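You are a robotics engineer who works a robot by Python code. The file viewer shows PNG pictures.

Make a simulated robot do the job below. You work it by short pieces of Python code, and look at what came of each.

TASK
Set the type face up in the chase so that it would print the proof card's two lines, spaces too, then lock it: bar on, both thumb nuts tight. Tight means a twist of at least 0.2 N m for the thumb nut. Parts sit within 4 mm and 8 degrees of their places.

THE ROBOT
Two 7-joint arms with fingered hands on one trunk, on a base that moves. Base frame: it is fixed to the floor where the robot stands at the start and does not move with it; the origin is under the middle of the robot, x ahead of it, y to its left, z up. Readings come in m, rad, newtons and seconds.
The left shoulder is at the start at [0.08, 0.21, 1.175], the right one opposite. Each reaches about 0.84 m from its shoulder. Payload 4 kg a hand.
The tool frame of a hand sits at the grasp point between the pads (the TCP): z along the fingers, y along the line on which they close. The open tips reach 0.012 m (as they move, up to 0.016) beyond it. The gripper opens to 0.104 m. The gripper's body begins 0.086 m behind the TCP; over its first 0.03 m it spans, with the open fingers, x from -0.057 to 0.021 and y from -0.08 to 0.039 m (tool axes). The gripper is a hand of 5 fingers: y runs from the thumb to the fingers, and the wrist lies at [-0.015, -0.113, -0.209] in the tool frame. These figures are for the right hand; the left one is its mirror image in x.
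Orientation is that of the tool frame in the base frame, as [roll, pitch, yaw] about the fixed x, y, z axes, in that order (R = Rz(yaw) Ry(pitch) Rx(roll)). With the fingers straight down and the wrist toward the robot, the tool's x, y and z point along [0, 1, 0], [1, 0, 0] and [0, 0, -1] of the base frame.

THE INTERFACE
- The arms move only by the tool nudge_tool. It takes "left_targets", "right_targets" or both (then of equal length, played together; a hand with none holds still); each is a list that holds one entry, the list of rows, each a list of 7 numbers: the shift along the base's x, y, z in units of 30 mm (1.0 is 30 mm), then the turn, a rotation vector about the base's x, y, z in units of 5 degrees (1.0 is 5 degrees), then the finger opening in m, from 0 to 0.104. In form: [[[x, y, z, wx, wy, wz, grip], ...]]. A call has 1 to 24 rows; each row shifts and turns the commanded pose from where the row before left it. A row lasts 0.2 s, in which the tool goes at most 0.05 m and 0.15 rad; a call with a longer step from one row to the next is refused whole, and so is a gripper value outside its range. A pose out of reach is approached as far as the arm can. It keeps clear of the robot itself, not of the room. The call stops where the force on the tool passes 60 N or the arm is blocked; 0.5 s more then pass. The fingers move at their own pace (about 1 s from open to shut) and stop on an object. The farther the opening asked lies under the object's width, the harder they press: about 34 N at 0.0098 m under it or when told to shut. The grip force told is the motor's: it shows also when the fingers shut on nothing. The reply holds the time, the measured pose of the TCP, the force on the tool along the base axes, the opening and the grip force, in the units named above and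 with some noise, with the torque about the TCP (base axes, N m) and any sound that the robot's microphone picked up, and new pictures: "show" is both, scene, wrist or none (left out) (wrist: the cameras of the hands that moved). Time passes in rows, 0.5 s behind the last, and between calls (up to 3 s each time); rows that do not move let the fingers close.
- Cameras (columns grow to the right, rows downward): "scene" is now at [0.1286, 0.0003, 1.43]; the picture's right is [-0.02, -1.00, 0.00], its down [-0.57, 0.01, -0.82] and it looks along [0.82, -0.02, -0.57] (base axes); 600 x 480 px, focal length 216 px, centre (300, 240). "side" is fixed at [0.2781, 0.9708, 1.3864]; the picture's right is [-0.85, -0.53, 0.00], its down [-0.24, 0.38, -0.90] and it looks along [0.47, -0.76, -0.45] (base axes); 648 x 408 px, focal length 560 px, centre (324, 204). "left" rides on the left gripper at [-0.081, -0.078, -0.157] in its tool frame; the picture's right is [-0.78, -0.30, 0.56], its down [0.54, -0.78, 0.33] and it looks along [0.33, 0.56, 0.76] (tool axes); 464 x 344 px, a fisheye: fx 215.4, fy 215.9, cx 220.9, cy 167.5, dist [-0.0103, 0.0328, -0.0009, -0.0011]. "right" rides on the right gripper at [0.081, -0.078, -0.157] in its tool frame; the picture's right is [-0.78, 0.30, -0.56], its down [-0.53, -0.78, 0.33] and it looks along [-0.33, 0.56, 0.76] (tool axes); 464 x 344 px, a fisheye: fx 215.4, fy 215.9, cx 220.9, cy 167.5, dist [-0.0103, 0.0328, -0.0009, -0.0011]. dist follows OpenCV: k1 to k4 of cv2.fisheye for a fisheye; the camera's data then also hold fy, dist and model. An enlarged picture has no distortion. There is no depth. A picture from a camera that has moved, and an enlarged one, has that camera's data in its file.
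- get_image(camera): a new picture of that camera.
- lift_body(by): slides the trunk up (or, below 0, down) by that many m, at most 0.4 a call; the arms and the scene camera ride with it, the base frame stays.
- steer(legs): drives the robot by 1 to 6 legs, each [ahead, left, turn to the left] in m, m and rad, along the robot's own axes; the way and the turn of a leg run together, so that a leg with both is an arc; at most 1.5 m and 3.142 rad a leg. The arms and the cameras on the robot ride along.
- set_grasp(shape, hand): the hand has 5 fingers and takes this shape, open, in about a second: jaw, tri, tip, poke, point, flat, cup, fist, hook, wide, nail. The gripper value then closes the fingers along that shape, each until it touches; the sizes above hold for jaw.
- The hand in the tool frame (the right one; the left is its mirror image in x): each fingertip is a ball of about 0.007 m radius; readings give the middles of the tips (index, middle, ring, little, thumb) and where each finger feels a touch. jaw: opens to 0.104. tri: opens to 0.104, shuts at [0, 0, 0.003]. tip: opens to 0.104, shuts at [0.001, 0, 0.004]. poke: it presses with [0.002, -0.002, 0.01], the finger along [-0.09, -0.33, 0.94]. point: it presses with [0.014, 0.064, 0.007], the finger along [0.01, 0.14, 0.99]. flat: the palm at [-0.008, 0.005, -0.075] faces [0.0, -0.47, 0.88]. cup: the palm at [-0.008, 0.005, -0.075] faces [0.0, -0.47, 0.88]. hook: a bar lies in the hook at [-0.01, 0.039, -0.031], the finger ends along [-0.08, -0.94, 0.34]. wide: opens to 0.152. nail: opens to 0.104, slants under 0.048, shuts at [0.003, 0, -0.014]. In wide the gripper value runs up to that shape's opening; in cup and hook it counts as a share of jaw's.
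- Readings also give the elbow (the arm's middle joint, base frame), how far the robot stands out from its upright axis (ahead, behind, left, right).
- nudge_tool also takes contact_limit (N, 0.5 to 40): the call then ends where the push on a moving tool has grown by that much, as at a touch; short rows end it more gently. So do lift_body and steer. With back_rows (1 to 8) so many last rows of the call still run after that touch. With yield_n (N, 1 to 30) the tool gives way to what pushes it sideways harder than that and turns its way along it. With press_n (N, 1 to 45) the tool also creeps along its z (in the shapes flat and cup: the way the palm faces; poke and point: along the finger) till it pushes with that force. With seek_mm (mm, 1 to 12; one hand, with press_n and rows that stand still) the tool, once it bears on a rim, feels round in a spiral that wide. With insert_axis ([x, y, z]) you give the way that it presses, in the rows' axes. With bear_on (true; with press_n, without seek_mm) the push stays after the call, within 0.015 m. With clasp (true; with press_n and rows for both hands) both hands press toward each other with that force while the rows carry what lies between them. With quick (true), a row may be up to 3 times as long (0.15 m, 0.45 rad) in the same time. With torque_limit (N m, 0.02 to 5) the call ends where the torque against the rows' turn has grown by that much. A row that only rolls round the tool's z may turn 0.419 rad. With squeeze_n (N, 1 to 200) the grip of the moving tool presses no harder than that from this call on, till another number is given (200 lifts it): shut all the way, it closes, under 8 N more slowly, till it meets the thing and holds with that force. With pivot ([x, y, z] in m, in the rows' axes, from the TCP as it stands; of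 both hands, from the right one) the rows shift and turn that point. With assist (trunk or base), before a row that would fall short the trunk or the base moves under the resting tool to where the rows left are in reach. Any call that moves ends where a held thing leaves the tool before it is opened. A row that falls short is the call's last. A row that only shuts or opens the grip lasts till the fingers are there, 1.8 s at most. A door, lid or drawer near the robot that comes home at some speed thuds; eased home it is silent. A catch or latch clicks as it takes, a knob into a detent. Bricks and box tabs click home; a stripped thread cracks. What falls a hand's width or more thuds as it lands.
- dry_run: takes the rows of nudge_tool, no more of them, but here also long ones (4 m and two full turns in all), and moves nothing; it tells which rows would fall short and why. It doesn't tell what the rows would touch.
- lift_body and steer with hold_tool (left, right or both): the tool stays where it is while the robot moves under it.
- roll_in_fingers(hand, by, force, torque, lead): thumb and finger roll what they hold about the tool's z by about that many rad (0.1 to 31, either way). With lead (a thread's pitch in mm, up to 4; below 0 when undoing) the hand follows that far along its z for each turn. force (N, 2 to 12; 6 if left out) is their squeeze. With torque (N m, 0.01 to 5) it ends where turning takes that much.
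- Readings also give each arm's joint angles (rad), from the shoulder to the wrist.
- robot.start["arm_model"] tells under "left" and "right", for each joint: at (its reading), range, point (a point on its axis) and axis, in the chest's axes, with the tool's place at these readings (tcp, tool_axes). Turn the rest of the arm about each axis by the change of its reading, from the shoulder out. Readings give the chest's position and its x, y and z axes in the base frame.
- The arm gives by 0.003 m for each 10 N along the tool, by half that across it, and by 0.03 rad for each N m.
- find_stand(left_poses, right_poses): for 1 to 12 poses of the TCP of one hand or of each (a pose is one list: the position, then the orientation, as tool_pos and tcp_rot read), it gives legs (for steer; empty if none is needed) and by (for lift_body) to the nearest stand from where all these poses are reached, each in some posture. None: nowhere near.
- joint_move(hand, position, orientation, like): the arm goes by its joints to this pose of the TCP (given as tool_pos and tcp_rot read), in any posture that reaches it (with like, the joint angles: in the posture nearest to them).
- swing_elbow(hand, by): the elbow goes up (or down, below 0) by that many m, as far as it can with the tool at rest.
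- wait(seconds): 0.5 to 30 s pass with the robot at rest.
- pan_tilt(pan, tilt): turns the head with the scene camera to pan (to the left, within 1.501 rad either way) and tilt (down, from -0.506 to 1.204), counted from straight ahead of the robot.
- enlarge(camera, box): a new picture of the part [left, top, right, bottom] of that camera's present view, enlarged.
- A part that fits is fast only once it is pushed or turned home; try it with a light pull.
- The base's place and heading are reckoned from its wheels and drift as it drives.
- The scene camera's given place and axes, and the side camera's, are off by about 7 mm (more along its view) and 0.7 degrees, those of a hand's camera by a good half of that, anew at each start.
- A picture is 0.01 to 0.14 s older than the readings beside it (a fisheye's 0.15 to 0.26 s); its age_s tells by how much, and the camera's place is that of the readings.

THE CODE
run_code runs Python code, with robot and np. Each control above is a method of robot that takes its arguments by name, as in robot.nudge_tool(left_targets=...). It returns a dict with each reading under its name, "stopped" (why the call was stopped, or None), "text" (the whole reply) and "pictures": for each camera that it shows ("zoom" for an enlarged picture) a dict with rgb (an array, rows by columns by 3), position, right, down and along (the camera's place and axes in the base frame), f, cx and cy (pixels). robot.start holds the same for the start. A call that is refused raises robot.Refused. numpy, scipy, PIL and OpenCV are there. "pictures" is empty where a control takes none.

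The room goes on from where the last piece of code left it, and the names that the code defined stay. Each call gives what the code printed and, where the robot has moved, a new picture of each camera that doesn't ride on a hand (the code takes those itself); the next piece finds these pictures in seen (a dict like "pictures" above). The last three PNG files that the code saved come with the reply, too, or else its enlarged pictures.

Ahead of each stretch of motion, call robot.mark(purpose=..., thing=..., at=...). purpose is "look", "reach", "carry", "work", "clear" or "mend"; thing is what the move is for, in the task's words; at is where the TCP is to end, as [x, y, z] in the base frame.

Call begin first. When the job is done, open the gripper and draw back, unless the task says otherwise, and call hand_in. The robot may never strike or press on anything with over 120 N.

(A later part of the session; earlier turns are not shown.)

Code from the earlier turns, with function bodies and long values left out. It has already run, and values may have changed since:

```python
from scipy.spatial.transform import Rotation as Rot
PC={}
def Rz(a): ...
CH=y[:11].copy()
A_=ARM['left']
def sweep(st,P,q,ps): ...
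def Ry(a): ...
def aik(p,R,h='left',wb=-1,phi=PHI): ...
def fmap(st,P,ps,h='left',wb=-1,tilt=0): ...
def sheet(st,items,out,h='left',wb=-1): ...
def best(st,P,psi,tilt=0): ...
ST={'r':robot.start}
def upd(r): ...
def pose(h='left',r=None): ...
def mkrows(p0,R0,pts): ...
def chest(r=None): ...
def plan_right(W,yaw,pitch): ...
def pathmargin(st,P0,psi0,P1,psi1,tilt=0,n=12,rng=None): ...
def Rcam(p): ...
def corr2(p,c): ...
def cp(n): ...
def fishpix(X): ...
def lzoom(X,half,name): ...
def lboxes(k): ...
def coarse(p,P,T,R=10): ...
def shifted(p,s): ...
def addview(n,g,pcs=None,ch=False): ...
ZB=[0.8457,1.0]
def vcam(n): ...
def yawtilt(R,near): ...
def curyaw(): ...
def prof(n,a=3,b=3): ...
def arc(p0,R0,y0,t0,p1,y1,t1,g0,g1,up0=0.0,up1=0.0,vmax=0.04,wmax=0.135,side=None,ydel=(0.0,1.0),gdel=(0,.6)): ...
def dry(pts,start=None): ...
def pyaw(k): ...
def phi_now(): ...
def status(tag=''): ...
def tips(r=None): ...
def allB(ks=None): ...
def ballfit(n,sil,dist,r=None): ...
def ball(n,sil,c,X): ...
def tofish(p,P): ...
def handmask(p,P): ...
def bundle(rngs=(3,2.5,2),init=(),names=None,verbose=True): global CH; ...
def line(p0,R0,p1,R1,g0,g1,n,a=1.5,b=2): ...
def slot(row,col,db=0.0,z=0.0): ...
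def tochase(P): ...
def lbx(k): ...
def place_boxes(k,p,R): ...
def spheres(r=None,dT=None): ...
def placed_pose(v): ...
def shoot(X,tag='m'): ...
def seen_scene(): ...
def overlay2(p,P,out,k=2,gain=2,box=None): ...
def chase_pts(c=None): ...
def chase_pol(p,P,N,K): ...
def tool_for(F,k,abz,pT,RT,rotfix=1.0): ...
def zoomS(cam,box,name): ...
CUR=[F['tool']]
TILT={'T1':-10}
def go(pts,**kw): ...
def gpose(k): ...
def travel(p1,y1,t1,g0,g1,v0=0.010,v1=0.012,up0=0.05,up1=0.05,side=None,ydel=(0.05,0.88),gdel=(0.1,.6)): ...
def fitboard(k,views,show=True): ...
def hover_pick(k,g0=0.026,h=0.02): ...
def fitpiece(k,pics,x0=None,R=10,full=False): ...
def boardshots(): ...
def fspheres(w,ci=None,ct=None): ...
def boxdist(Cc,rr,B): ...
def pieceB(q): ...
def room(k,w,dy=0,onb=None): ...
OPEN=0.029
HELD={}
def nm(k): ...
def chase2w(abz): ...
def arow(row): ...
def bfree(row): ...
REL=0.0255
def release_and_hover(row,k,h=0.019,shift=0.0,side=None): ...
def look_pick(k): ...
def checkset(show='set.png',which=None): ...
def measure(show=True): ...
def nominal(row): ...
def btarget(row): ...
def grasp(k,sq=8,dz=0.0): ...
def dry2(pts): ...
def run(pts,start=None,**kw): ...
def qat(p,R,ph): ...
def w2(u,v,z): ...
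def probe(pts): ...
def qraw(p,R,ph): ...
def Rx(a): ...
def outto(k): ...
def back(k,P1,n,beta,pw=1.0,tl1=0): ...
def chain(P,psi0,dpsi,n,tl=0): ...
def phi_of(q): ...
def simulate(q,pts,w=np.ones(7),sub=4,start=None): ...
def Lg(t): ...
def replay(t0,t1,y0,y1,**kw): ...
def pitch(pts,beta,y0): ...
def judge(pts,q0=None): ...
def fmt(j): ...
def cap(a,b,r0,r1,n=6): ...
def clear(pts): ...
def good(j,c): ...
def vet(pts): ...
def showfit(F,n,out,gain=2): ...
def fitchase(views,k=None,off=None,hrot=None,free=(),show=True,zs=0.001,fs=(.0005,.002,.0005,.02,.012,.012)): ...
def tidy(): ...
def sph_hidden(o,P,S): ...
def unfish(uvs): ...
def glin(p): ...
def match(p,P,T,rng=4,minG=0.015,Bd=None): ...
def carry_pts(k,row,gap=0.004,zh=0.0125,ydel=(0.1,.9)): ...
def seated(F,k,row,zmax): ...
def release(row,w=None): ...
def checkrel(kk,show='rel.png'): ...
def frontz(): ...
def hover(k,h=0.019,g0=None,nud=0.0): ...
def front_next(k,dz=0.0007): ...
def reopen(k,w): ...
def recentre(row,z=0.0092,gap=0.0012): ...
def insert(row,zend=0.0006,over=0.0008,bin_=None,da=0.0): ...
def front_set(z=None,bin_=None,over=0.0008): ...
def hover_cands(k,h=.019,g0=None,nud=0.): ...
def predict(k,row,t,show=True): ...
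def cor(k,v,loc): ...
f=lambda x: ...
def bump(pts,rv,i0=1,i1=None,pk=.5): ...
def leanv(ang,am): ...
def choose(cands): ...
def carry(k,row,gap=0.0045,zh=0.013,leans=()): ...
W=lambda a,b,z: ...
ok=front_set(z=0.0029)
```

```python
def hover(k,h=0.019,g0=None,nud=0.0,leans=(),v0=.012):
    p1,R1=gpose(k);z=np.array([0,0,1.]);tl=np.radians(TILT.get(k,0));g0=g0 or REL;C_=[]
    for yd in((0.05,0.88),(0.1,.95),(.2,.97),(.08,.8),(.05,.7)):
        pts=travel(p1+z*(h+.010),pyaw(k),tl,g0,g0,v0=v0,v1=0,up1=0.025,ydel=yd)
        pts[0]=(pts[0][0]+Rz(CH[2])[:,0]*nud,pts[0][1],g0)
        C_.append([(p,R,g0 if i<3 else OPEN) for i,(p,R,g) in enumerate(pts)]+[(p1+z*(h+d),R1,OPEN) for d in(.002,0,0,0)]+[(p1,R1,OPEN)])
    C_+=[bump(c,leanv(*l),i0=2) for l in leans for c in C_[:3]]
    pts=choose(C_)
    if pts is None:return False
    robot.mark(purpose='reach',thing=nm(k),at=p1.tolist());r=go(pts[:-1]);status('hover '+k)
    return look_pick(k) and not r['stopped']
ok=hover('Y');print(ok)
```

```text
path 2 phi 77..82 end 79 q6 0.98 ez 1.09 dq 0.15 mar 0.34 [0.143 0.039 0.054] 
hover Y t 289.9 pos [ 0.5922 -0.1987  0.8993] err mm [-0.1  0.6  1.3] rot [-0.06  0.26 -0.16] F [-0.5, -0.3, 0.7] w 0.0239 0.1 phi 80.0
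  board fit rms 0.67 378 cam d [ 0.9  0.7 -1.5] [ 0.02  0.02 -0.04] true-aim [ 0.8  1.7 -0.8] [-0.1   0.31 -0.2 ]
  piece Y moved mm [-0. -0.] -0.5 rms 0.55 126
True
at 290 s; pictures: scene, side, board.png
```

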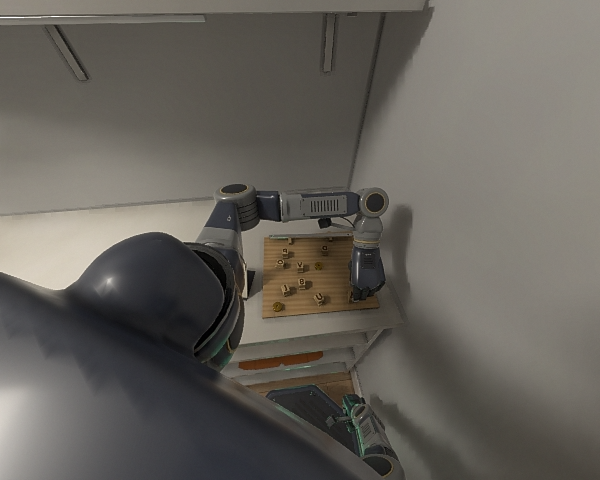

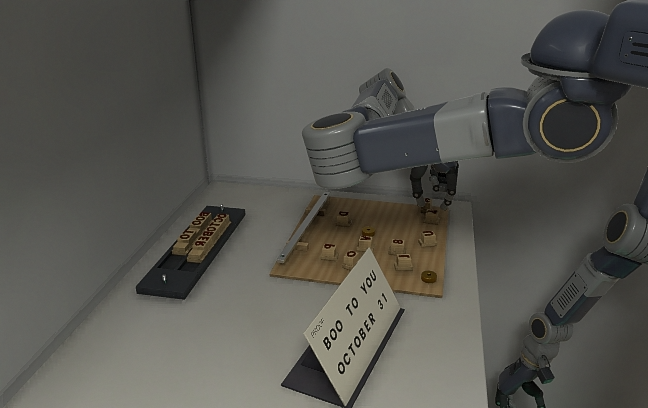

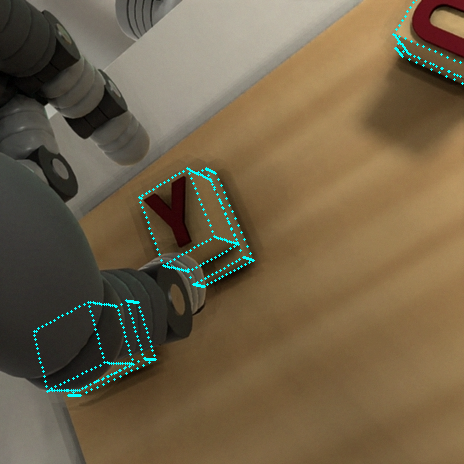

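```python
if grasp('Y',dz=0.0004):
    F=carry('Y',0,gap=0.005,zh=0.013)
```

```text
tips [[-0.0004, 0.0215, 0.0045], [0.0002, -0.0236, 0.0026]]
grasp t 291.9 pos [ 0.5924 -0.1995  0.8798] err mm [-0.3 -0.3  0.4] rot [ 0.03 -0.14 -0.1 ] F [0.1, 0.1, 0.5] w 0.0154 8.2 phi 80.0
  touch [[-0.0008, 0.0094, 0.0045], None, None, None, [0.0002, -0.0132, 0.0033]]
  off [-0.5 -1.6 22.8]
  path 0 phi 76..89 end 89 q6 0.93 ez 1.09 dq 0.16 mar 0.32 [0.143 0.039 0.017] 
carried t 299.6 pos [1.0306 0.0368 0.8926] err mm [ 1.6 -0.9 -0.6] rot [-0.11  0.12  0.15] F [0.4, -0.8, 0.8] w 0.0142 7.7 phi 92.0
  fit rms 0.48 tool d [ 2.  -1.7 -1.7] [0.01 0.06 0.1 ] px [ 1.  -0.4 -0.3  0.1] 
  held Y abz [18.57 47.1  10.79] rot [-0.7  1.2  0.2] in tool [-1.5 -1.9 24.1] [ 1.  -0.8  0. ] 
  set S2 [18.42 26.    0.01] [ 0.7  0.3 -0.6] 
  set S3 [-18.18  44.1   -0.27] [ 0.1  0.  -0.5] 
  true-aim [ 1.  -0.8 -0.9]
at 300 s; pictures: scene, side, fit.png
```

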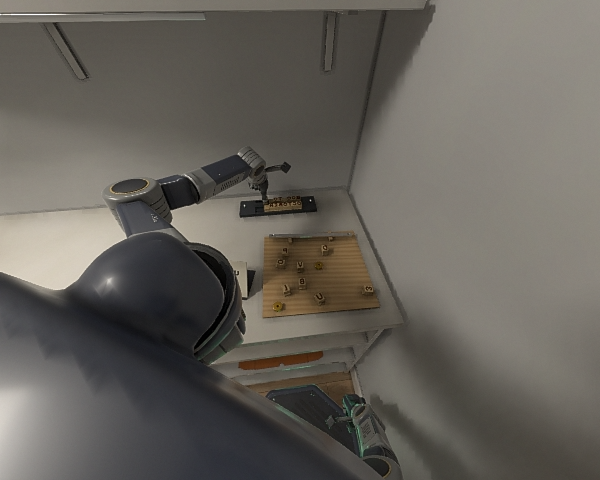

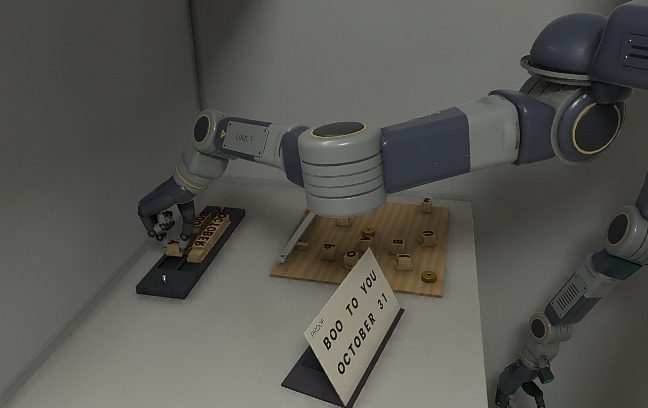

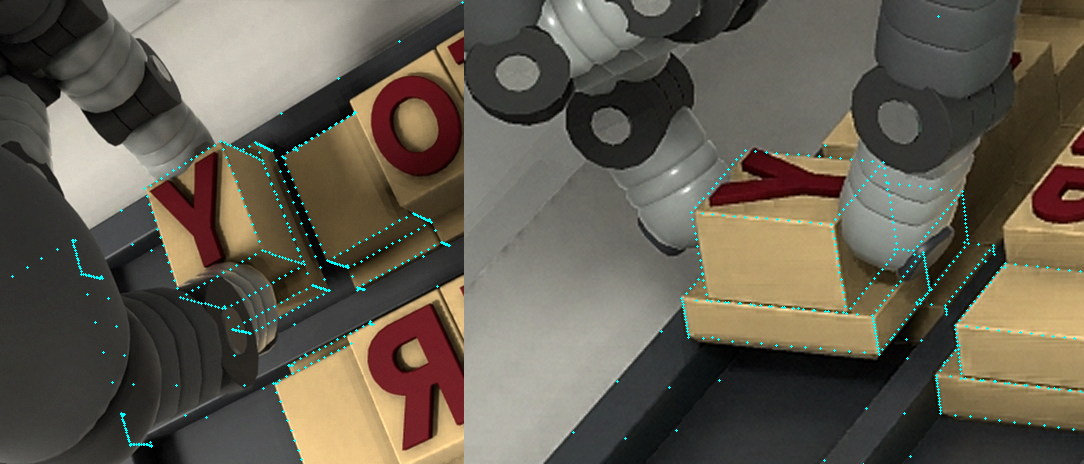

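```python
r=insert(0,zend=0.0028);F=measure('fit0.png')
if not r['stopped'] and seated(F,'Y',0,.0042):release(0,0.0255);print(checkrel('Y'))
```

```text
in t 301.2 pos [1.0295 0.0339 0.8856] err mm [-0.3  1.   1.3] rot [-0.05  0.14  0.11] F [0.7, 0.3, 0.0] w 0.0141 8.0 phi 92.0
  fit rms 0.44 tool d [ 0.1  0.4 -2.1] [-0.1   0.11  0.23] px [ 0.8 -0.5 -0.2  0.1] 
  held Y abz [18.49 43.54  2.72] rot [-0.3 -1.   0.5] in tool [-1.5 -1.1 24.2] [-0.5 -1.1 -0.3] 
  set S2 [18.53 25.76 -0.18] [ 0.6  0.4 -0.3] 
  set S3 [-18.18  44.21  -0.25] [ 0.6  0.2 -0.6] 
  true-aim [-0.6  0.2  0. ]
  released 0.0272 [[0.0002, 0.0211, 0.0045], [0.0003, -0.0214, 0.0033]] None [-0.2, 0.6, 0.1]
  fit rms 0.41 tool d [ 0.   0.5 -2.2] [-0.09  0.11  0.18] px [ 0.7 -0.4 -0.1  0.2] 
  set Y [18.67 43.93 -0.19] [ 0.7 -1.2 -0.7] 
True
at 303 s; pictures: scene, side, fit0.png, rel.png
```

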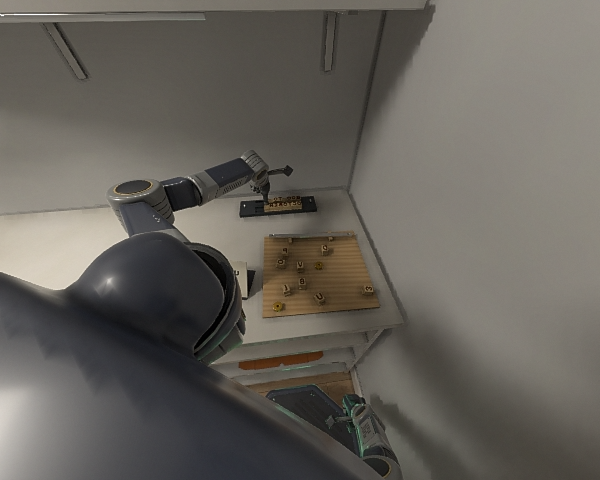

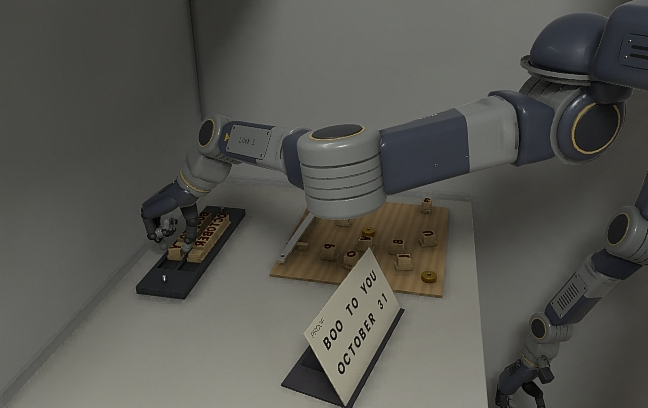

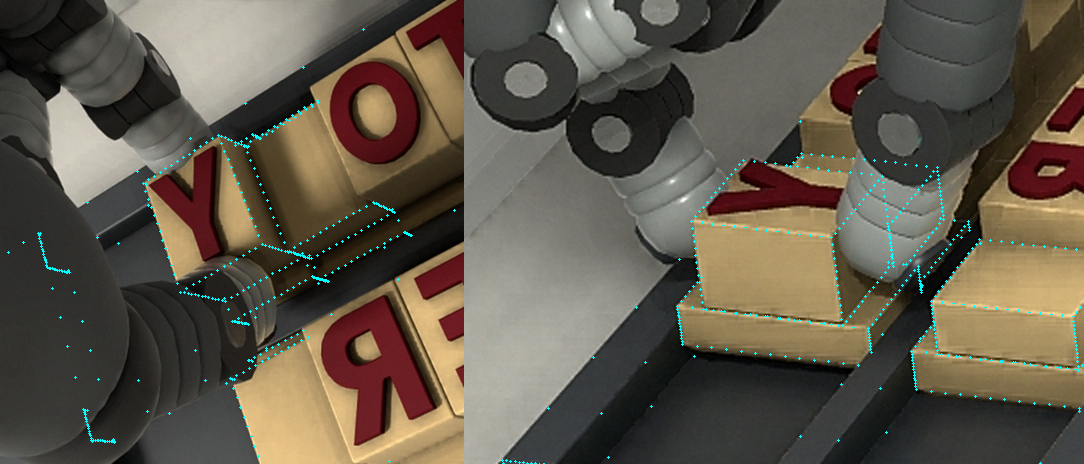

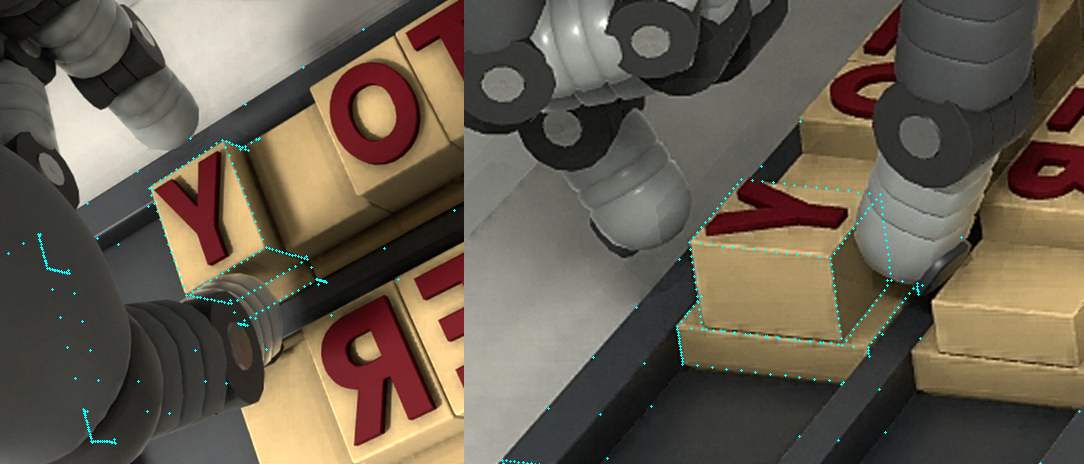

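```python
print(np.round(np.array(ST['r']['left_fingertips'])*1000,1))
for t in(0,):predict('O5',0,t)
ok=hover('O5');print(ok)
```

```text
[[  0.2  21.1   4.5]
 [  8.3  -5.9 -51.3]
 [ 25.1  -7.1 -58.2]
 [ 36.4  -9.7 -65.7]
 [  0.3 -21.4   3.3]]
O5 tilt 0 hover True phi 78..93 end 78 q6 0.90 ez 1.08 dq 0.18 mar 0.14 [0.052 0.237 0.017]
     carry True phi 78..93 end 93 q6 0.90 ez 1.08 dq 0.16 mar 0.14 [0.054 0.26  0.017]
     carry True phi 78..88 end 87 q6 0.94 ez 1.08 dq 0.18 mar 0.08 [0.054 0.254 0.017]
  path 1 phi 79..93 end 79 q6 0.89 ez 1.09 dq 0.17 mar 0.13 [0.052 0.237 0.017] 
hover O5 t 307.3 pos [ 0.7217 -0.0088  0.9004] err mm [-1.3  0.6  2.4] rot [0.01 0.46 0.08] F [-0.5, 0.4, -1.0] w 0.0281 0.2 phi 80.0
  board fit rms 0.59 825 cam d [0.1 1.7 0.3] [-0.05  0.09  0.17] true-aim [-1.6  0.8  0.7] [-0.1   0.48  0.21]
  piece O5 moved mm [0.1 0. ] 0.3 rms 0.55 132
True
at 307 s; pictures: scene, side, board.png
```

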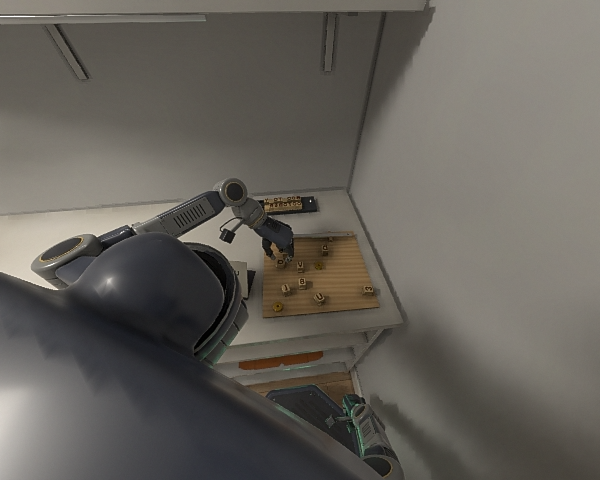

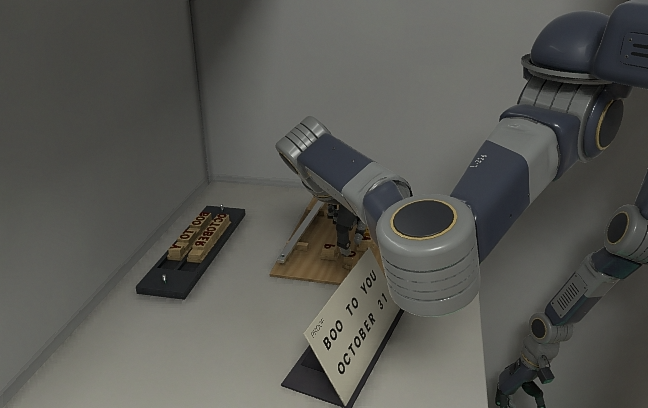

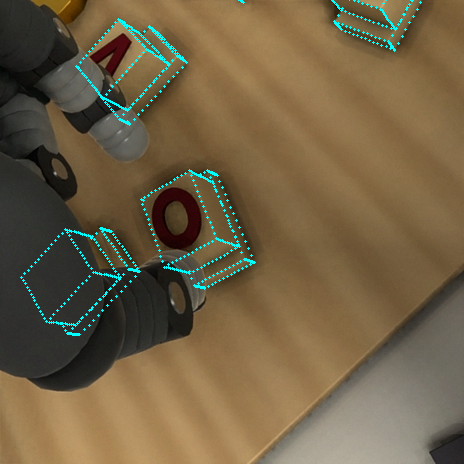

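```python
print(ST['r'].get('left_elbow'))
if grasp('O5',dz=0.0):
    F=carry('O5',0,gap=0.005,zh=0.0135)
```

```text
[0.4413, 0.5161, 1.1041]
  tips [[-0.0004, 0.0221, 0.004], [-0.0006, -0.0221, 0.0025]]
grasp t 309.1 pos [ 0.7241 -0.0092  0.8799] err mm [ 1.2 -0.6  0.9] rot [ 0.1  -0.28 -0.21] F [-0.1, -0.7, -0.8] w 0.0193 7.7 phi 80.0
  touch [[0.0006, 0.0117, 0.0033], None, None, None, [-0.0003, -0.0119, 0.0031]]
  off [-0.5  0.5 22.4]
  path 0 phi 79..95 end 95 q6 0.86 ez 1.09 dq 0.17 mar 0.15 [0.054 0.262 0.019] 
carried t 314.0 pos [1.0273 0.0568 0.8951] err mm [-0.2  0.7  1.8] rot [ 0.24  0.19 -0.43] F [0.0, 0.3, -0.1] w 0.0187 8.3 phi 96.00000000000001
  fit rms 0.46 tool d [ 1.6 -0.4 -0.7] [0.04 0.12 0.21] px [ 0.8 -0.4 -0.1  0.2] 
  held O5 abz [18.47 65.58 12.49] rot [-0.9  0.5 -0.4] in tool [-1.2  0.6 23.8] [ 0.4 -1.2  0.1] 
  set Y [18.61 44.07 -0.02] [ 0.7 -0.7 -0.8] 
  set S3 [-18.15  44.14  -0.28] [ 0.8  0.1 -0.6] 
  true-aim [ 0.3 -0.7  0.4]
at 314 s; pictures: scene, side, fit.png
```

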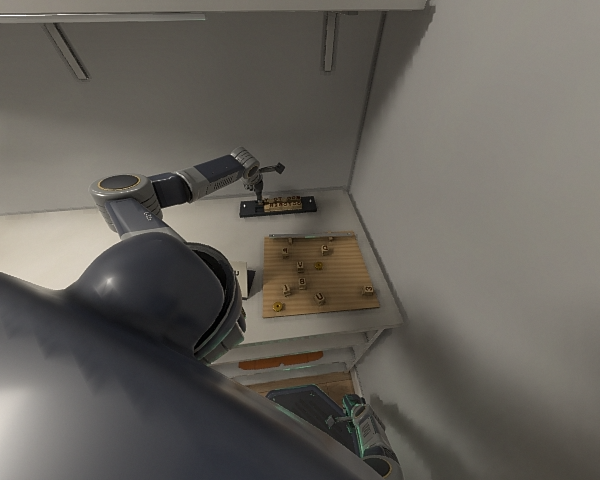

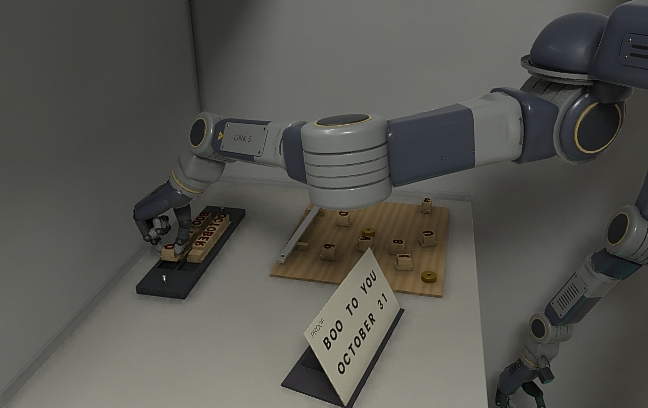

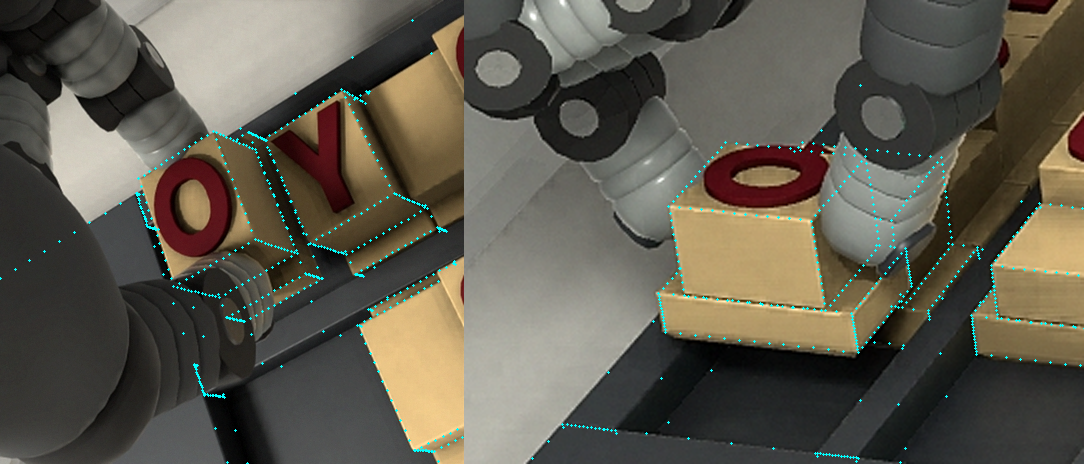

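```python
r=insert(0,over=0.001);F=measure('fit0.png')
if not r['stopped'] and seated(F,'O5',0,.003):release(0);print(checkrel('O5'))
```

```text
in t 315.6 pos [1.0283 0.051  0.8821] err mm [0.9 1.1 0.3] rot [ 0.03 -0.   -0.03] F [0.0, 1.8, 0.8] w 0.0187 7.7 phi 100.0
  fit rms 0.43 tool d [ 1.  -0.1 -0.4] [-0.06  0.12  0.09] px [ 0.8 -0.4 -0.   0.2] 
  held O5 abz [18.72 62.16  0.36] rot [2.2 0.1 0.4] in tool [-0.5  0.6 23.9] [ 0.3  1.1 -0.4] 
  set Y [18.62 43.3  -0.25] [ 0.2 -0.8 -0.3] 
  set S3 [-18.22  44.17  -0.23] [ 0.6  0.1 -0.6] 
  true-aim [ 0.2  0.7 -0.2]
  released 0.0244 [[-0.0004, 0.0205, 0.0039], [0.0001, -0.0201, 0.0025]] None [-1.4, -0.1, -0.2]
  fit rms 0.40 tool d [ 1.2 -0.2 -0.5] [-0.06  0.15  0.03] px [ 0.7 -0.2 -0.1  0.2] 
  set O5 [18.63 61.82 -0.24] [ 0.5  1.2 -0. ] 
True
at 317 s; pictures: scene, side, fit0.png, rel.png
```

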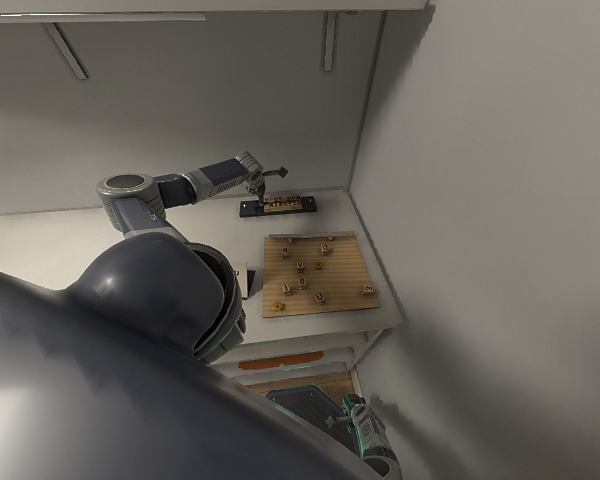

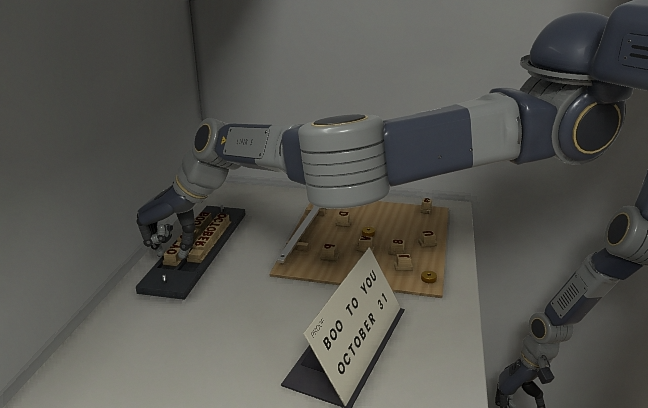

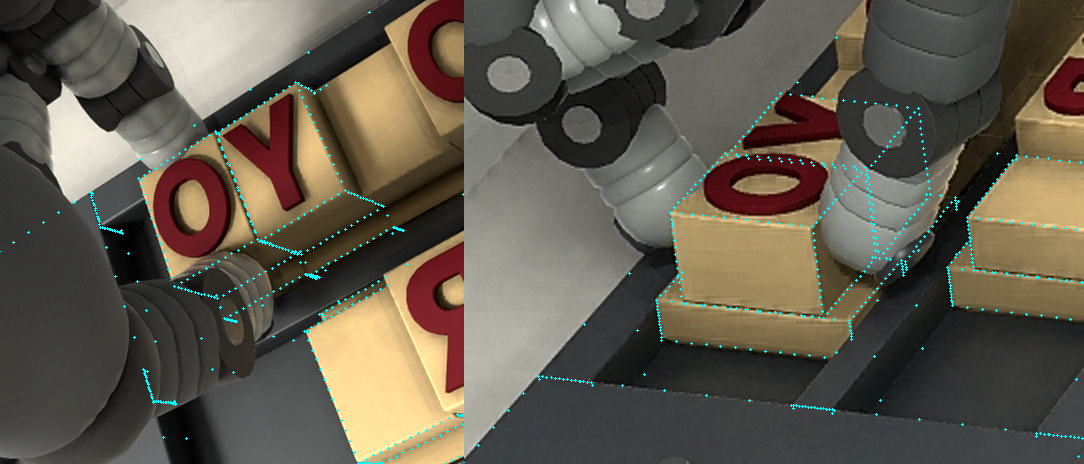

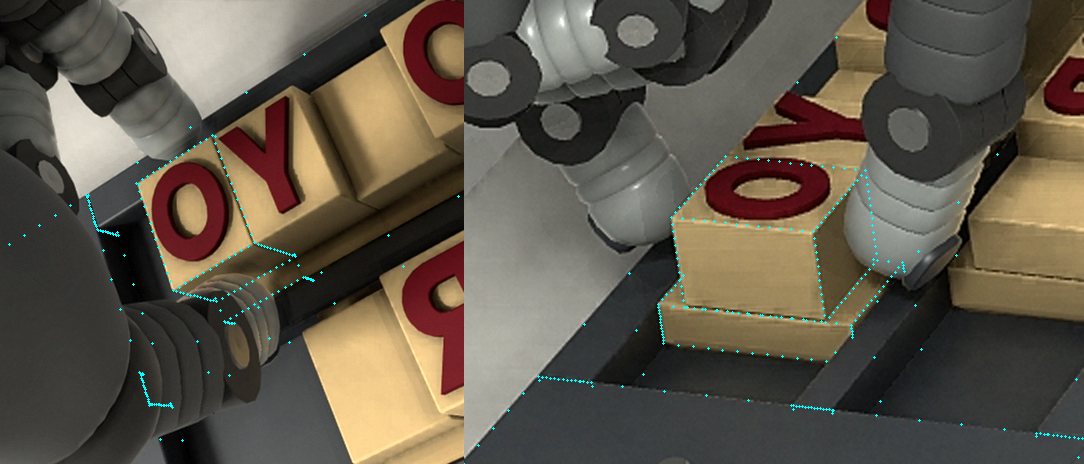

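```python
for t in(-10,0,10,20):
    predict('U',0,t);TILT['U']=t;j=judge(hover_cands('U')[0]);print('    q',np.round(j['Q'][-1],2));TILT.pop('U')
print(np.round(ST['r']['left_joint angles'],2))
```

```text
U tilt -10 hover False phi 88..99 end 91 q6 0.88 ez 1.14 dq 0.30 mar 0.03 [0.088 0.104 0.019]
     carry False phi 91..109 end 104 q6 0.68 ez 1.14 dq 0.23 mar 0.03 [0.082 0.104 0.017]
     carry False phi 91..111 end 105 q6 0.67 ez 1.14 dq 0.22 mar 0.03 [0.083 0.104 0.017]
    q [ 0.58  1.41 -1.97  2.29  0.89 -1.97  2.95]
U tilt 0 hover False phi 95..100 end 98 q6 0.88 ez 1.16 dq 0.22 mar 0.03 [0.095 0.073 0.019]
     carry True phi 98..110 end 107 q6 0.78 ez 1.17 dq 0.19 mar 0.05 [0.091 0.073 0.017]
     carry True phi 98..111 end 108 q6 0.77 ez 1.17 dq 0.20 mar 0.05 [0.092 0.073 0.017]
    q [ 0.47  1.53 -1.95  2.18  1.16 -1.92  2.9 ]
U tilt 10 hover False phi 97..102 end 101 q6 0.88 ez 1.16 dq 0.19 mar 0.03 [0.102 0.045 0.019]
     carry True phi 101..113 end 110 q6 0.90 ez 1.18 dq 0.17 mar 0.06 [0.1   0.045 0.017]
     carry True phi 101..113 end 111 q6 0.89 ez 1.18 dq 0.18 mar 0.06 [0.102 0.045 0.017]
    q [ 0.42  1.57 -1.94  2.05  1.33 -1.91  2.75]
U tilt 20 hover False phi 98..106 end 104 q6 0.88 ez 1.16 dq 0.16 mar 0.03 [0.109 0.02  0.019]
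     carry False phi 104..118 end 116 q6 0.99 ez 1.19 dq 0.15 mar 0.04 [0.11  0.02  0.017]
     carry False phi 104..118 end 116 q6 0.99 ez 1.19 dq 0.16 mar 0.05 [0.111 0.02  0.017]
    q [ 0.36  1.6  -1.96  1.91  1.47 -1.92  2.6 ]
[ 1.28  1.51 -1.78  1.16  1.08 -0.88  0.88]
at 317 s; pictures: none, as the robot has not moved
```

```python
def selfmotion(q,steps=30,h=.04):
    out={}
    for sg in(1,-1):
        qq=np.array(q,float);t0,R0,_,_=A_.fk(qq);prev=None
        for i in range(steps):
            t,R,P,A=A_.fk(qq);J=np.vstack([np.cross(A,t-P).T,0.3*A.T]);n=np.linalg.svd(J)[2][-1]
            n=n*(sg*np.sign(n[0]) if prev is None else np.sign(n@prev));prev=n;qq=qq+h*n
            for _ in range(2):
                t,R,P,A=A_.fk(qq);J=np.vstack([np.cross(A,t-P).T,0.3*A.T]);qq=qq+np.linalg.pinv(J)@np.r_[t0-t,0.3*Rot.from_matrix(R0@R.T).as_rotvec()]
            out[phi_of(qq)]=qq.copy()
    return out
for t in(0,10):
  for roll in(0,5,-5):
    TILT['U']=t;pts=hover_cands('U')[0];TILT.pop('U')
    pts=[(p,R@Rot.from_rotvec([np.radians(roll)*min(1,i/8),0,0]).as_matrix(),g) for i,(p,R,g) in enumerate(pts)]
    j=judge(pts[:-1]);sm=selfmotion(j['Q'][-1],25,.06);ks=sorted(sm)
    print(t,roll,fmt(j),[(int(k),round(sm[k][5],2),round(sm[k][6],2)) for k in ks[::6]])
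```

```text
0 0 phi 95..100 end 98 q6 0.88 ez 1.16 dq 0.22 mar 0.03 [(49, np.float64(-2.52), np.float64(2.23)), (59, np.float64(-2.45), np.float64(2.43)), (69, np.float64(-2.33), np.float64(2.61)), (82, np.float64(-2.18), np.float64(2.76)), (95, np.float64(-1.99), np.float64(2.87)), (112, np.float64(-1.74), np.float64(2.95)), (126, np.float64(-1.53), np.float64(2.98)), (139, np.float64(-1.32), np.float64(2.99)), (151, np.float64(-1.13), np.float64(2.98))]
0 5 phi 92..100 end 92 q6 0.88 ez 1.16 dq 0.18 mar 0.03 [(44, np.float64(-2.49), np.float64(2.1)), (53, np.float64(-2.43), np.float64(2.3)), (64, np.float64(-2.32), np.float64(2.49)), (76, np.float64(-2.17), np.float64(2.64)), (90, np.float64(-1.98), np.float64(2.76)), (107, np.float64(-1.74), np.float64(2.85)), (121, np.float64(-1.52), np.float64(2.89)), (134, np.float64(-1.31), np.float64(2.91)), (147, np.float64(-1.12), np.float64(2.91))]
0 -5 phi 95..105 end 101 q6 0.88 ez 1.16 dq 0.25 mar 0.03 [(53, np.float64(-2.55), np.float64(2.33)), (62, np.float64(-2.48), np.float64(2.53)), (73, np.float64(-2.36), np.float64(2.71)), (85, np.float64(-2.2), np.float64(2.86)), (99, np.float64(-2.01), np.float64(2.96)), (115, np.float64(-1.77), np.float64(3.03)), (129, np.float64(-1.55), np.float64(3.06)), (142, np.float64(-1.35), np.float64(3.06)), (154, np.float64(-1.17), np.float64(3.04))]
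10 0 phi 97..102 end 101 q6 0.88 ez 1.16 dq 0.19 mar 0.03 [(51, np.float64(-2.57), np.float64(2.19)), (60, np.float64(-2.49), np.float64(2.39)), (72, np.float64(-2.35), np.float64(2.54)), (84, np.float64(-2.18), np.float64(2.66)), (98, np.float64(-1.98), np.float64(2.73)), (115, np.float64(-1.73), np.float64(2.77)), (129, np.float64(-1.53), np.float64(2.77)), (142, np.float64(-1.33), np.float64(2.74)), (154, np.float64(-1.16), np.float64(2.69))]
10 5 phi 96..102 end 96 q6 0.88 ez 1.16 dq 0.17 mar 0.03 [(47, np.float64(-2.56), np.float64(2.1)), (56, np.float64(-2.48), np.float64(2.29)), (67, np.float64(-2.35), np.float64(2.45)), (80, np.float64(-2.18), np.float64(2.57)), (94, np.float64(-1.98), np.float64(2.65)), (110, np.float64(-1.73), np.float64(2.69)), (124, np.float64(-1.52), np.float64(2.7)), (138, np.float64(-1.32), np.float64(2.68)), (150, np.float64(-1.15), np.float64(2.64))]
10 -5 phi 97..107 end 105 q6 0.88 ez 1.16 dq 0.20 mar 0.03 [(55, np.float64(-2.59), np.float64(2.28)), (64, np.float64(-2.5), np.float64(2.47)), (76, np.float64(-2.37), np.float64(2.63)), (89, np.float64(-2.19), np.float64(2.74)), (103, np.float64(-1.99), np.float64(2.8)), (119, np.float64(-1.74), np.float64(2.83)), (133, np.float64(-1.54), np.float64(2.83)), (146, np.float64(-1.35), np.float64(2.8)), (157, np.float64(-1.18), np.float64(2.75))]
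at 317 s; pictures: none, as the robot has not moved
```

```python
TILT['U']=10;pts=hover_cands('U')[0];j=judge(pts);sm=selfmotion(j['Q'][-1],25,.06);kk=min(sm,key=lambda k:abs(sm[k][5]+1.73));qU=sm[kk];print(kk,np.round(qU,2))
cur=CUR[0];hd=dict(HELD);yw=ST['yaw']
p1,R1=gpose('U');CUR[0]=(p1,R1);ST['yaw']=pyaw('U');HELD['off']=R1.T@(np.r_[PC['U'][:2],ZB[0]+.0013]-p1)
try:
    p2=carry_pts('U',0,.003,.013)[0]
    for l in[(0,0)]+[(a,14) for a in range(0,360,45)]:
        p3=bump(p2,leanv(*l));j2=judge(p3,q0=qU);print(l,fmt(j2),clear(p3[::2]+p3[-1:]))
    j2=judge(p2,q0=qU);q9=j2['Q'][-1];print(np.round(q9,2));CUR[0]=p2[-1][:2];ST['yaw']=CH[2]
    p4=hover_cands('3')[0]
    for l in[(0,0)]+[(a,14) for a in range(0,360,45)]:
        p3=bump(p4,leanv(*l));j2=judge(p3,q0=q9);print('3',l,fmt(j2),clear(p3[::2]+p3[-1:]))
finally:
    CUR[0]=cur;HELD.clear();HELD.update(hd);ST['yaw']=yw
```

```text
113.27427277558805 [ 0.35  1.73 -2.05  2.05  1.44 -1.74  2.78]
(0, 0) phi 113..124 end 120 q6 0.81 ez 1.23 dq 0.17 mar 0.16 [0.101 0.045 0.017]
(0, 14) phi 113..131 end 124 q6 0.78 ez 1.23 dq 0.19 mar 0.16 [0.107 0.045 0.017]
(45, 14) phi 113..125 end 118 q6 0.83 ez 1.22 dq 0.20 mar 0.19 [0.107 0.045 0.017]
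(90, 14) phi 113..119 end 115 q6 0.86 ez 1.21 dq 0.22 mar 0.21 [0.104 0.045 0.017]
(135, 14) phi 113..118 end 114 q6 0.86 ez 1.21 dq 0.22 mar 0.21 [0.1   0.045 0.017]
(180, 14) phi 113..119 end 118 q6 0.83 ez 1.22 dq 0.20 mar 0.19 [0.095 0.045 0.017]
(225, 14) phi 113..128 end 126 q6 0.75 ez 1.23 dq 0.21 mar 0.15 [0.091 0.045 0.017]
(270, 14) phi 113..135 end 132 q6 0.70 ez 1.23 dq 0.28 mar 0.11 [0.093 0.045 0.017]
(315, 14) phi 113..135 end 130 q6 0.72 ez 1.23 dq 0.26 mar 0.12 [0.099 0.045 0.017]
[ 1.18  1.72 -2.11  1.14  1.26 -0.81  0.96]
3 (0, 0) phi 108..120 end 108 q6 0.52 ez 1.21 dq 0.13 mar 0.26 [0.162 0.027 0.017]
3 (0, 14) phi 108..123 end 108 q6 0.52 ez 1.21 dq 0.14 mar 0.16 [0.173 0.027 0.017]
3 (45, 14) phi 103..120 end 103 q6 0.59 ez 1.19 dq 0.12 mar 0.24 [0.177 0.027 0.017]
3 (90, 14) phi 100..120 end 102 q6 0.61 ez 1.18 dq 0.14 mar 0.30 [0.176 0.027 0.017]
3 (135, 14) phi 98..120 end 101 q6 0.62 ez 1.18 dq 0.15 mar 0.32 [0.164 0.027 0.017]
3 (180, 14) phi 100..120 end 104 q6 0.52 ez 1.19 dq 0.15 mar 0.32 [0.135 0.027 0.017]
3 (225, 14) phi 114..135 end 133 q6 0.07 ez 1.23 dq 0.39 mar 0.05 [0.12  0.027 0.017]
3 (270, 14) phi 114..134 end 131 q6 0.20 ez 1.23 dq 0.41 mar 0.05 [0.127 0.027 0.017]
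3 (315, 14) phi 120..128 end 122 q6 0.33 ez 1.23 dq 0.20 mar 0.09 [0.15  0.027 0.017]
at 317 s; pictures: none, as the robot has not moved
```

```python
LIMS=dict(mar=.05,pmax=118)
def good(j,c): return j['pmin']>=68 and j['pmax']<=LIMS['pmax'] and j['ez']>=1.06 and j['mar']>=LIMS['mar'] and c[0]>=0.012 and c[1]>=0.012 and c[2]>=0.010
LIMS['mar']=.025
ok=hover('U');print(ok,np.round(ST['r']['left_joint angles'],2));LIMS['mar']=.05
```

```text
path 0 phi 97..102 end 101 q6 0.88 ez 1.16 dq 0.19 mar 0.03 [0.102 0.045 0.019] 
hover U t 321.1 pos [ 0.5979 -0.1086  0.8994] err mm [ 0.5 -0.3  1.3] rot [0.08 0.03 0.04] F [0.1, 0.3, -0.9] w 0.027 0.1 phi 112.0
  board fit rms 0.69 436 cam d [ 1.2 -1.2 -0.3] [0.12 0.   0.17] true-aim [ 0.7 -0.7 -0.2] [ 0.26  0.04 -0.05]
  piece U moved mm [-0.1  0.2] -0.6 rms 0.6 132
True [ 0.37  1.79 -2.    2.06  1.5  -1.75  2.76]
at 321 s; pictures: scene, side, board.png
```

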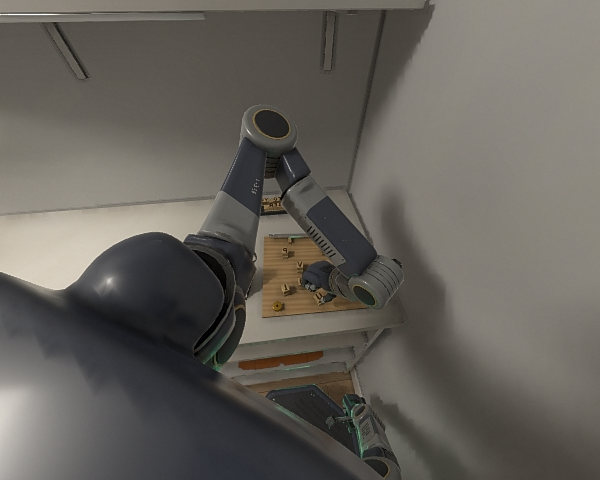

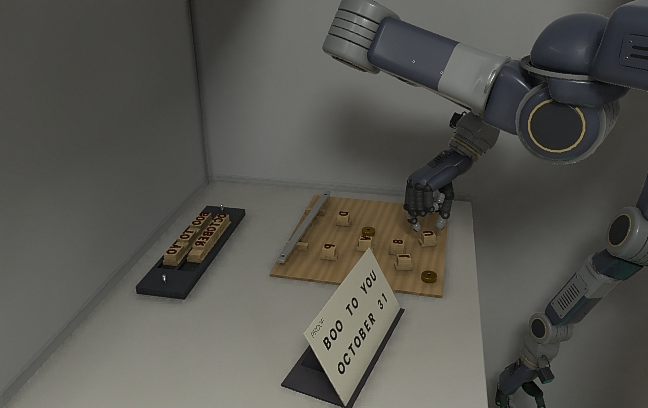

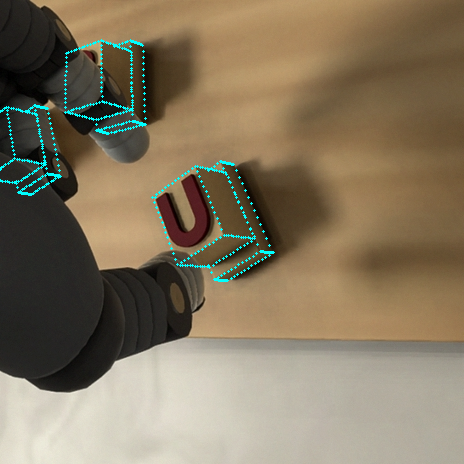

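```python
LIMS['pmax']=122
if grasp('U',dz=0.0):
    F=carry('U',0,gap=0.0040,zh=0.0135,leans=((120,14),))
```

```text
tips [[0.0004, 0.0212, 0.0033], [0.0007, -0.021, 0.0029]]
grasp t 323.4 pos [ 0.5956 -0.1091  0.8814] err mm [-0.2 -0.4  2.3] rot [-0.53  0.02 -0.  ] F [1.1, -0.3, 0.3] w 0.0145 7.5 phi 112.0
  touch [[-0.0015, 0.0109, 0.0052], None, None, None, [-0.0002, -0.0105, 0.0039]]
  off [-3.7 -0.1 22.1]
  path 5 phi 113..118 end 113 q6 0.87 ez 1.21 dq 0.24 mar 0.20 [0.102 0.044 0.018] 
carried t 328.2 pos [1.0282 0.0731 0.8932] err mm [ 0.2  1.  -0.1] rot [-0.42  0.06 -0.1 ] F [0.0, -0.1, 0.2] w 0.0154 8.0 phi 100.0
  fit rms 0.44 tool d [-0.2 -0.6 -1.3] [-0.14  0.06  0.26] px [ 0.7 -0.2  0.   0.2] 
  held U abz [17.76 84.19 11.58] rot [0.  1.2 0.2] in tool [-4.3 -0.5 23.5] [ 1.2 -9.6 -0. ] 
  set O5 [18.36 61.75 -0.23] [0.5 0.7 0.9] 
  set S3 [-18.3   44.07  -0.21] [-0.2 -0.  -0.4] 
  true-aim [-0.4  0.8 -0.5]
at 328 s; pictures: scene, side, fit.png
```

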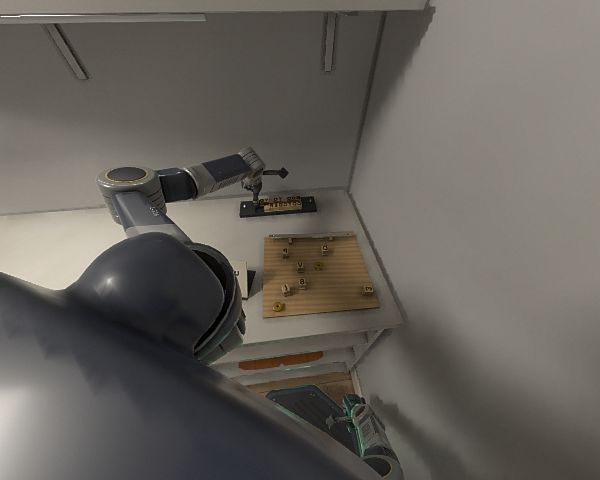

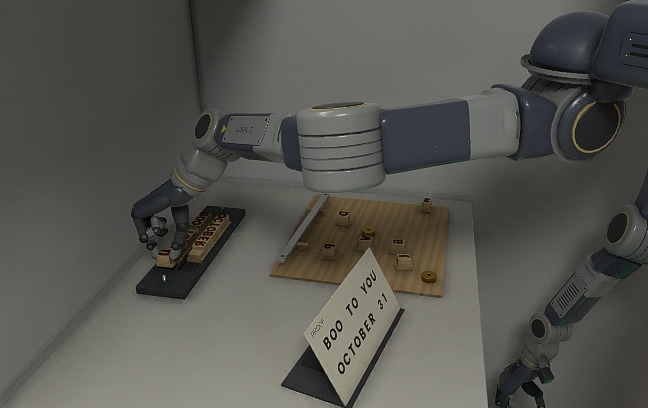

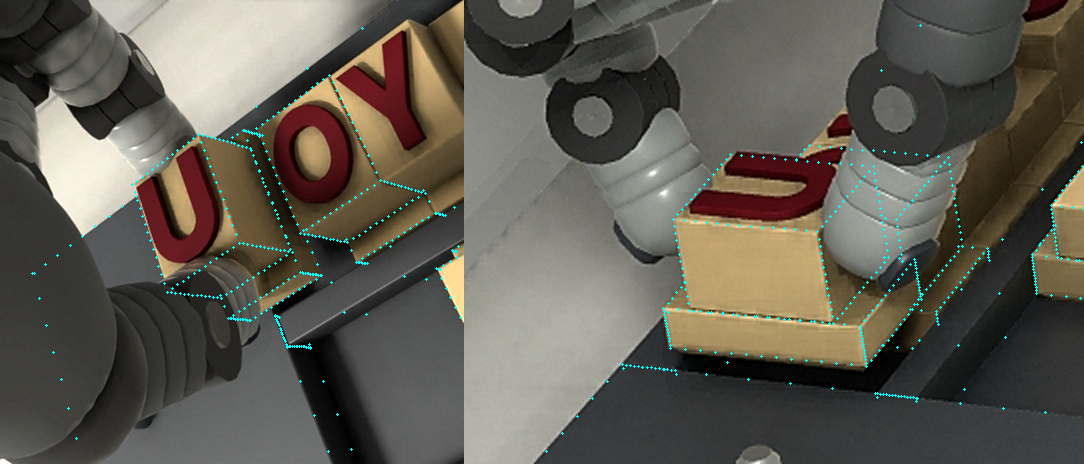

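```python
LIMS['pmax']=118
def insert_last(row,zend=0.0006,da=0.0,db=0.0002):
    k=HELD['k'];F=HELD['F'];T0=F['tool'];a=arow(row)+(0.0003 if row else 0.0001);b=bfree(row)+db;z0=tochase(F['O'][k][0])[2];zm=max(0.0045,zend+.0005)
    way=[(a,b+.0004,min(z0,.0112)),(a,b,0.0098),(a,b,0.0072),(a,b,zm),(a+da/2,b,(zm+zend)/2),(a+da,b,zend)]
    pts=[(*tool_for(F,k,w,*T0,rotfix=.8),0) for w in way];pts.append(pts[-1]);pts.append(pts[-1])
    robot.mark(purpose='carry',thing=nm(k),at=pts[-1][0].tolist())
    r=go(pts,contact_limit=5);status('in');HELD['off']=F['x'][10:13];HELD['hrot']=F['x'][13:16]
    return r
r=insert_last(0,db=-0.0001);F=measure('fit0.png')
if not r['stopped'] and seated(F,'U',0,.003):release(0);print(checkrel('U'))
```

```text
in t 330.0 pos [1.0284 0.0687 0.8819] err mm [0.5 0.4 0.1] rot [-0.2   0.01 -0.07] F [0.5, 0.7, -0.2] w 0.0154 8.2 phi 100.0
  fit rms 0.43 tool d [ 0.9 -0.1 -0.5] [-0.11  0.12  0.21] px [ 0.8 -0.1 -0.1  0.2] 
  held U abz [18.79 80.04  0.06] rot [1.4 0.1 0.4] in tool [-3.9 -0.4 23.5] [ 1.  -8.  -0.2] 
  set O5 [18.74 61.67 -0.07] [ 0.   0.5 -0.2] 
  set S3 [-18.2   44.17  -0.15] [ 0.6  0.1 -0.6] 
  true-aim [ 0.2  0.2 -0.5]
  released 0.0271 [[0.0, 0.0216, 0.0035], [-0.0002, -0.0206, 0.0031]] None [0.4, -0.2, -0.4]
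  fit rms 0.41 tool d [ 1.   0.  -0.6] [-0.06  0.17  0.19] px [ 0.8 -0.  -0.   0.3] 
  set U [18.9  79.99 -0.08] [ 0.5  1.1 -0.5] 
True
at 332 s; pictures: scene, side, fit0.png, rel.png
```

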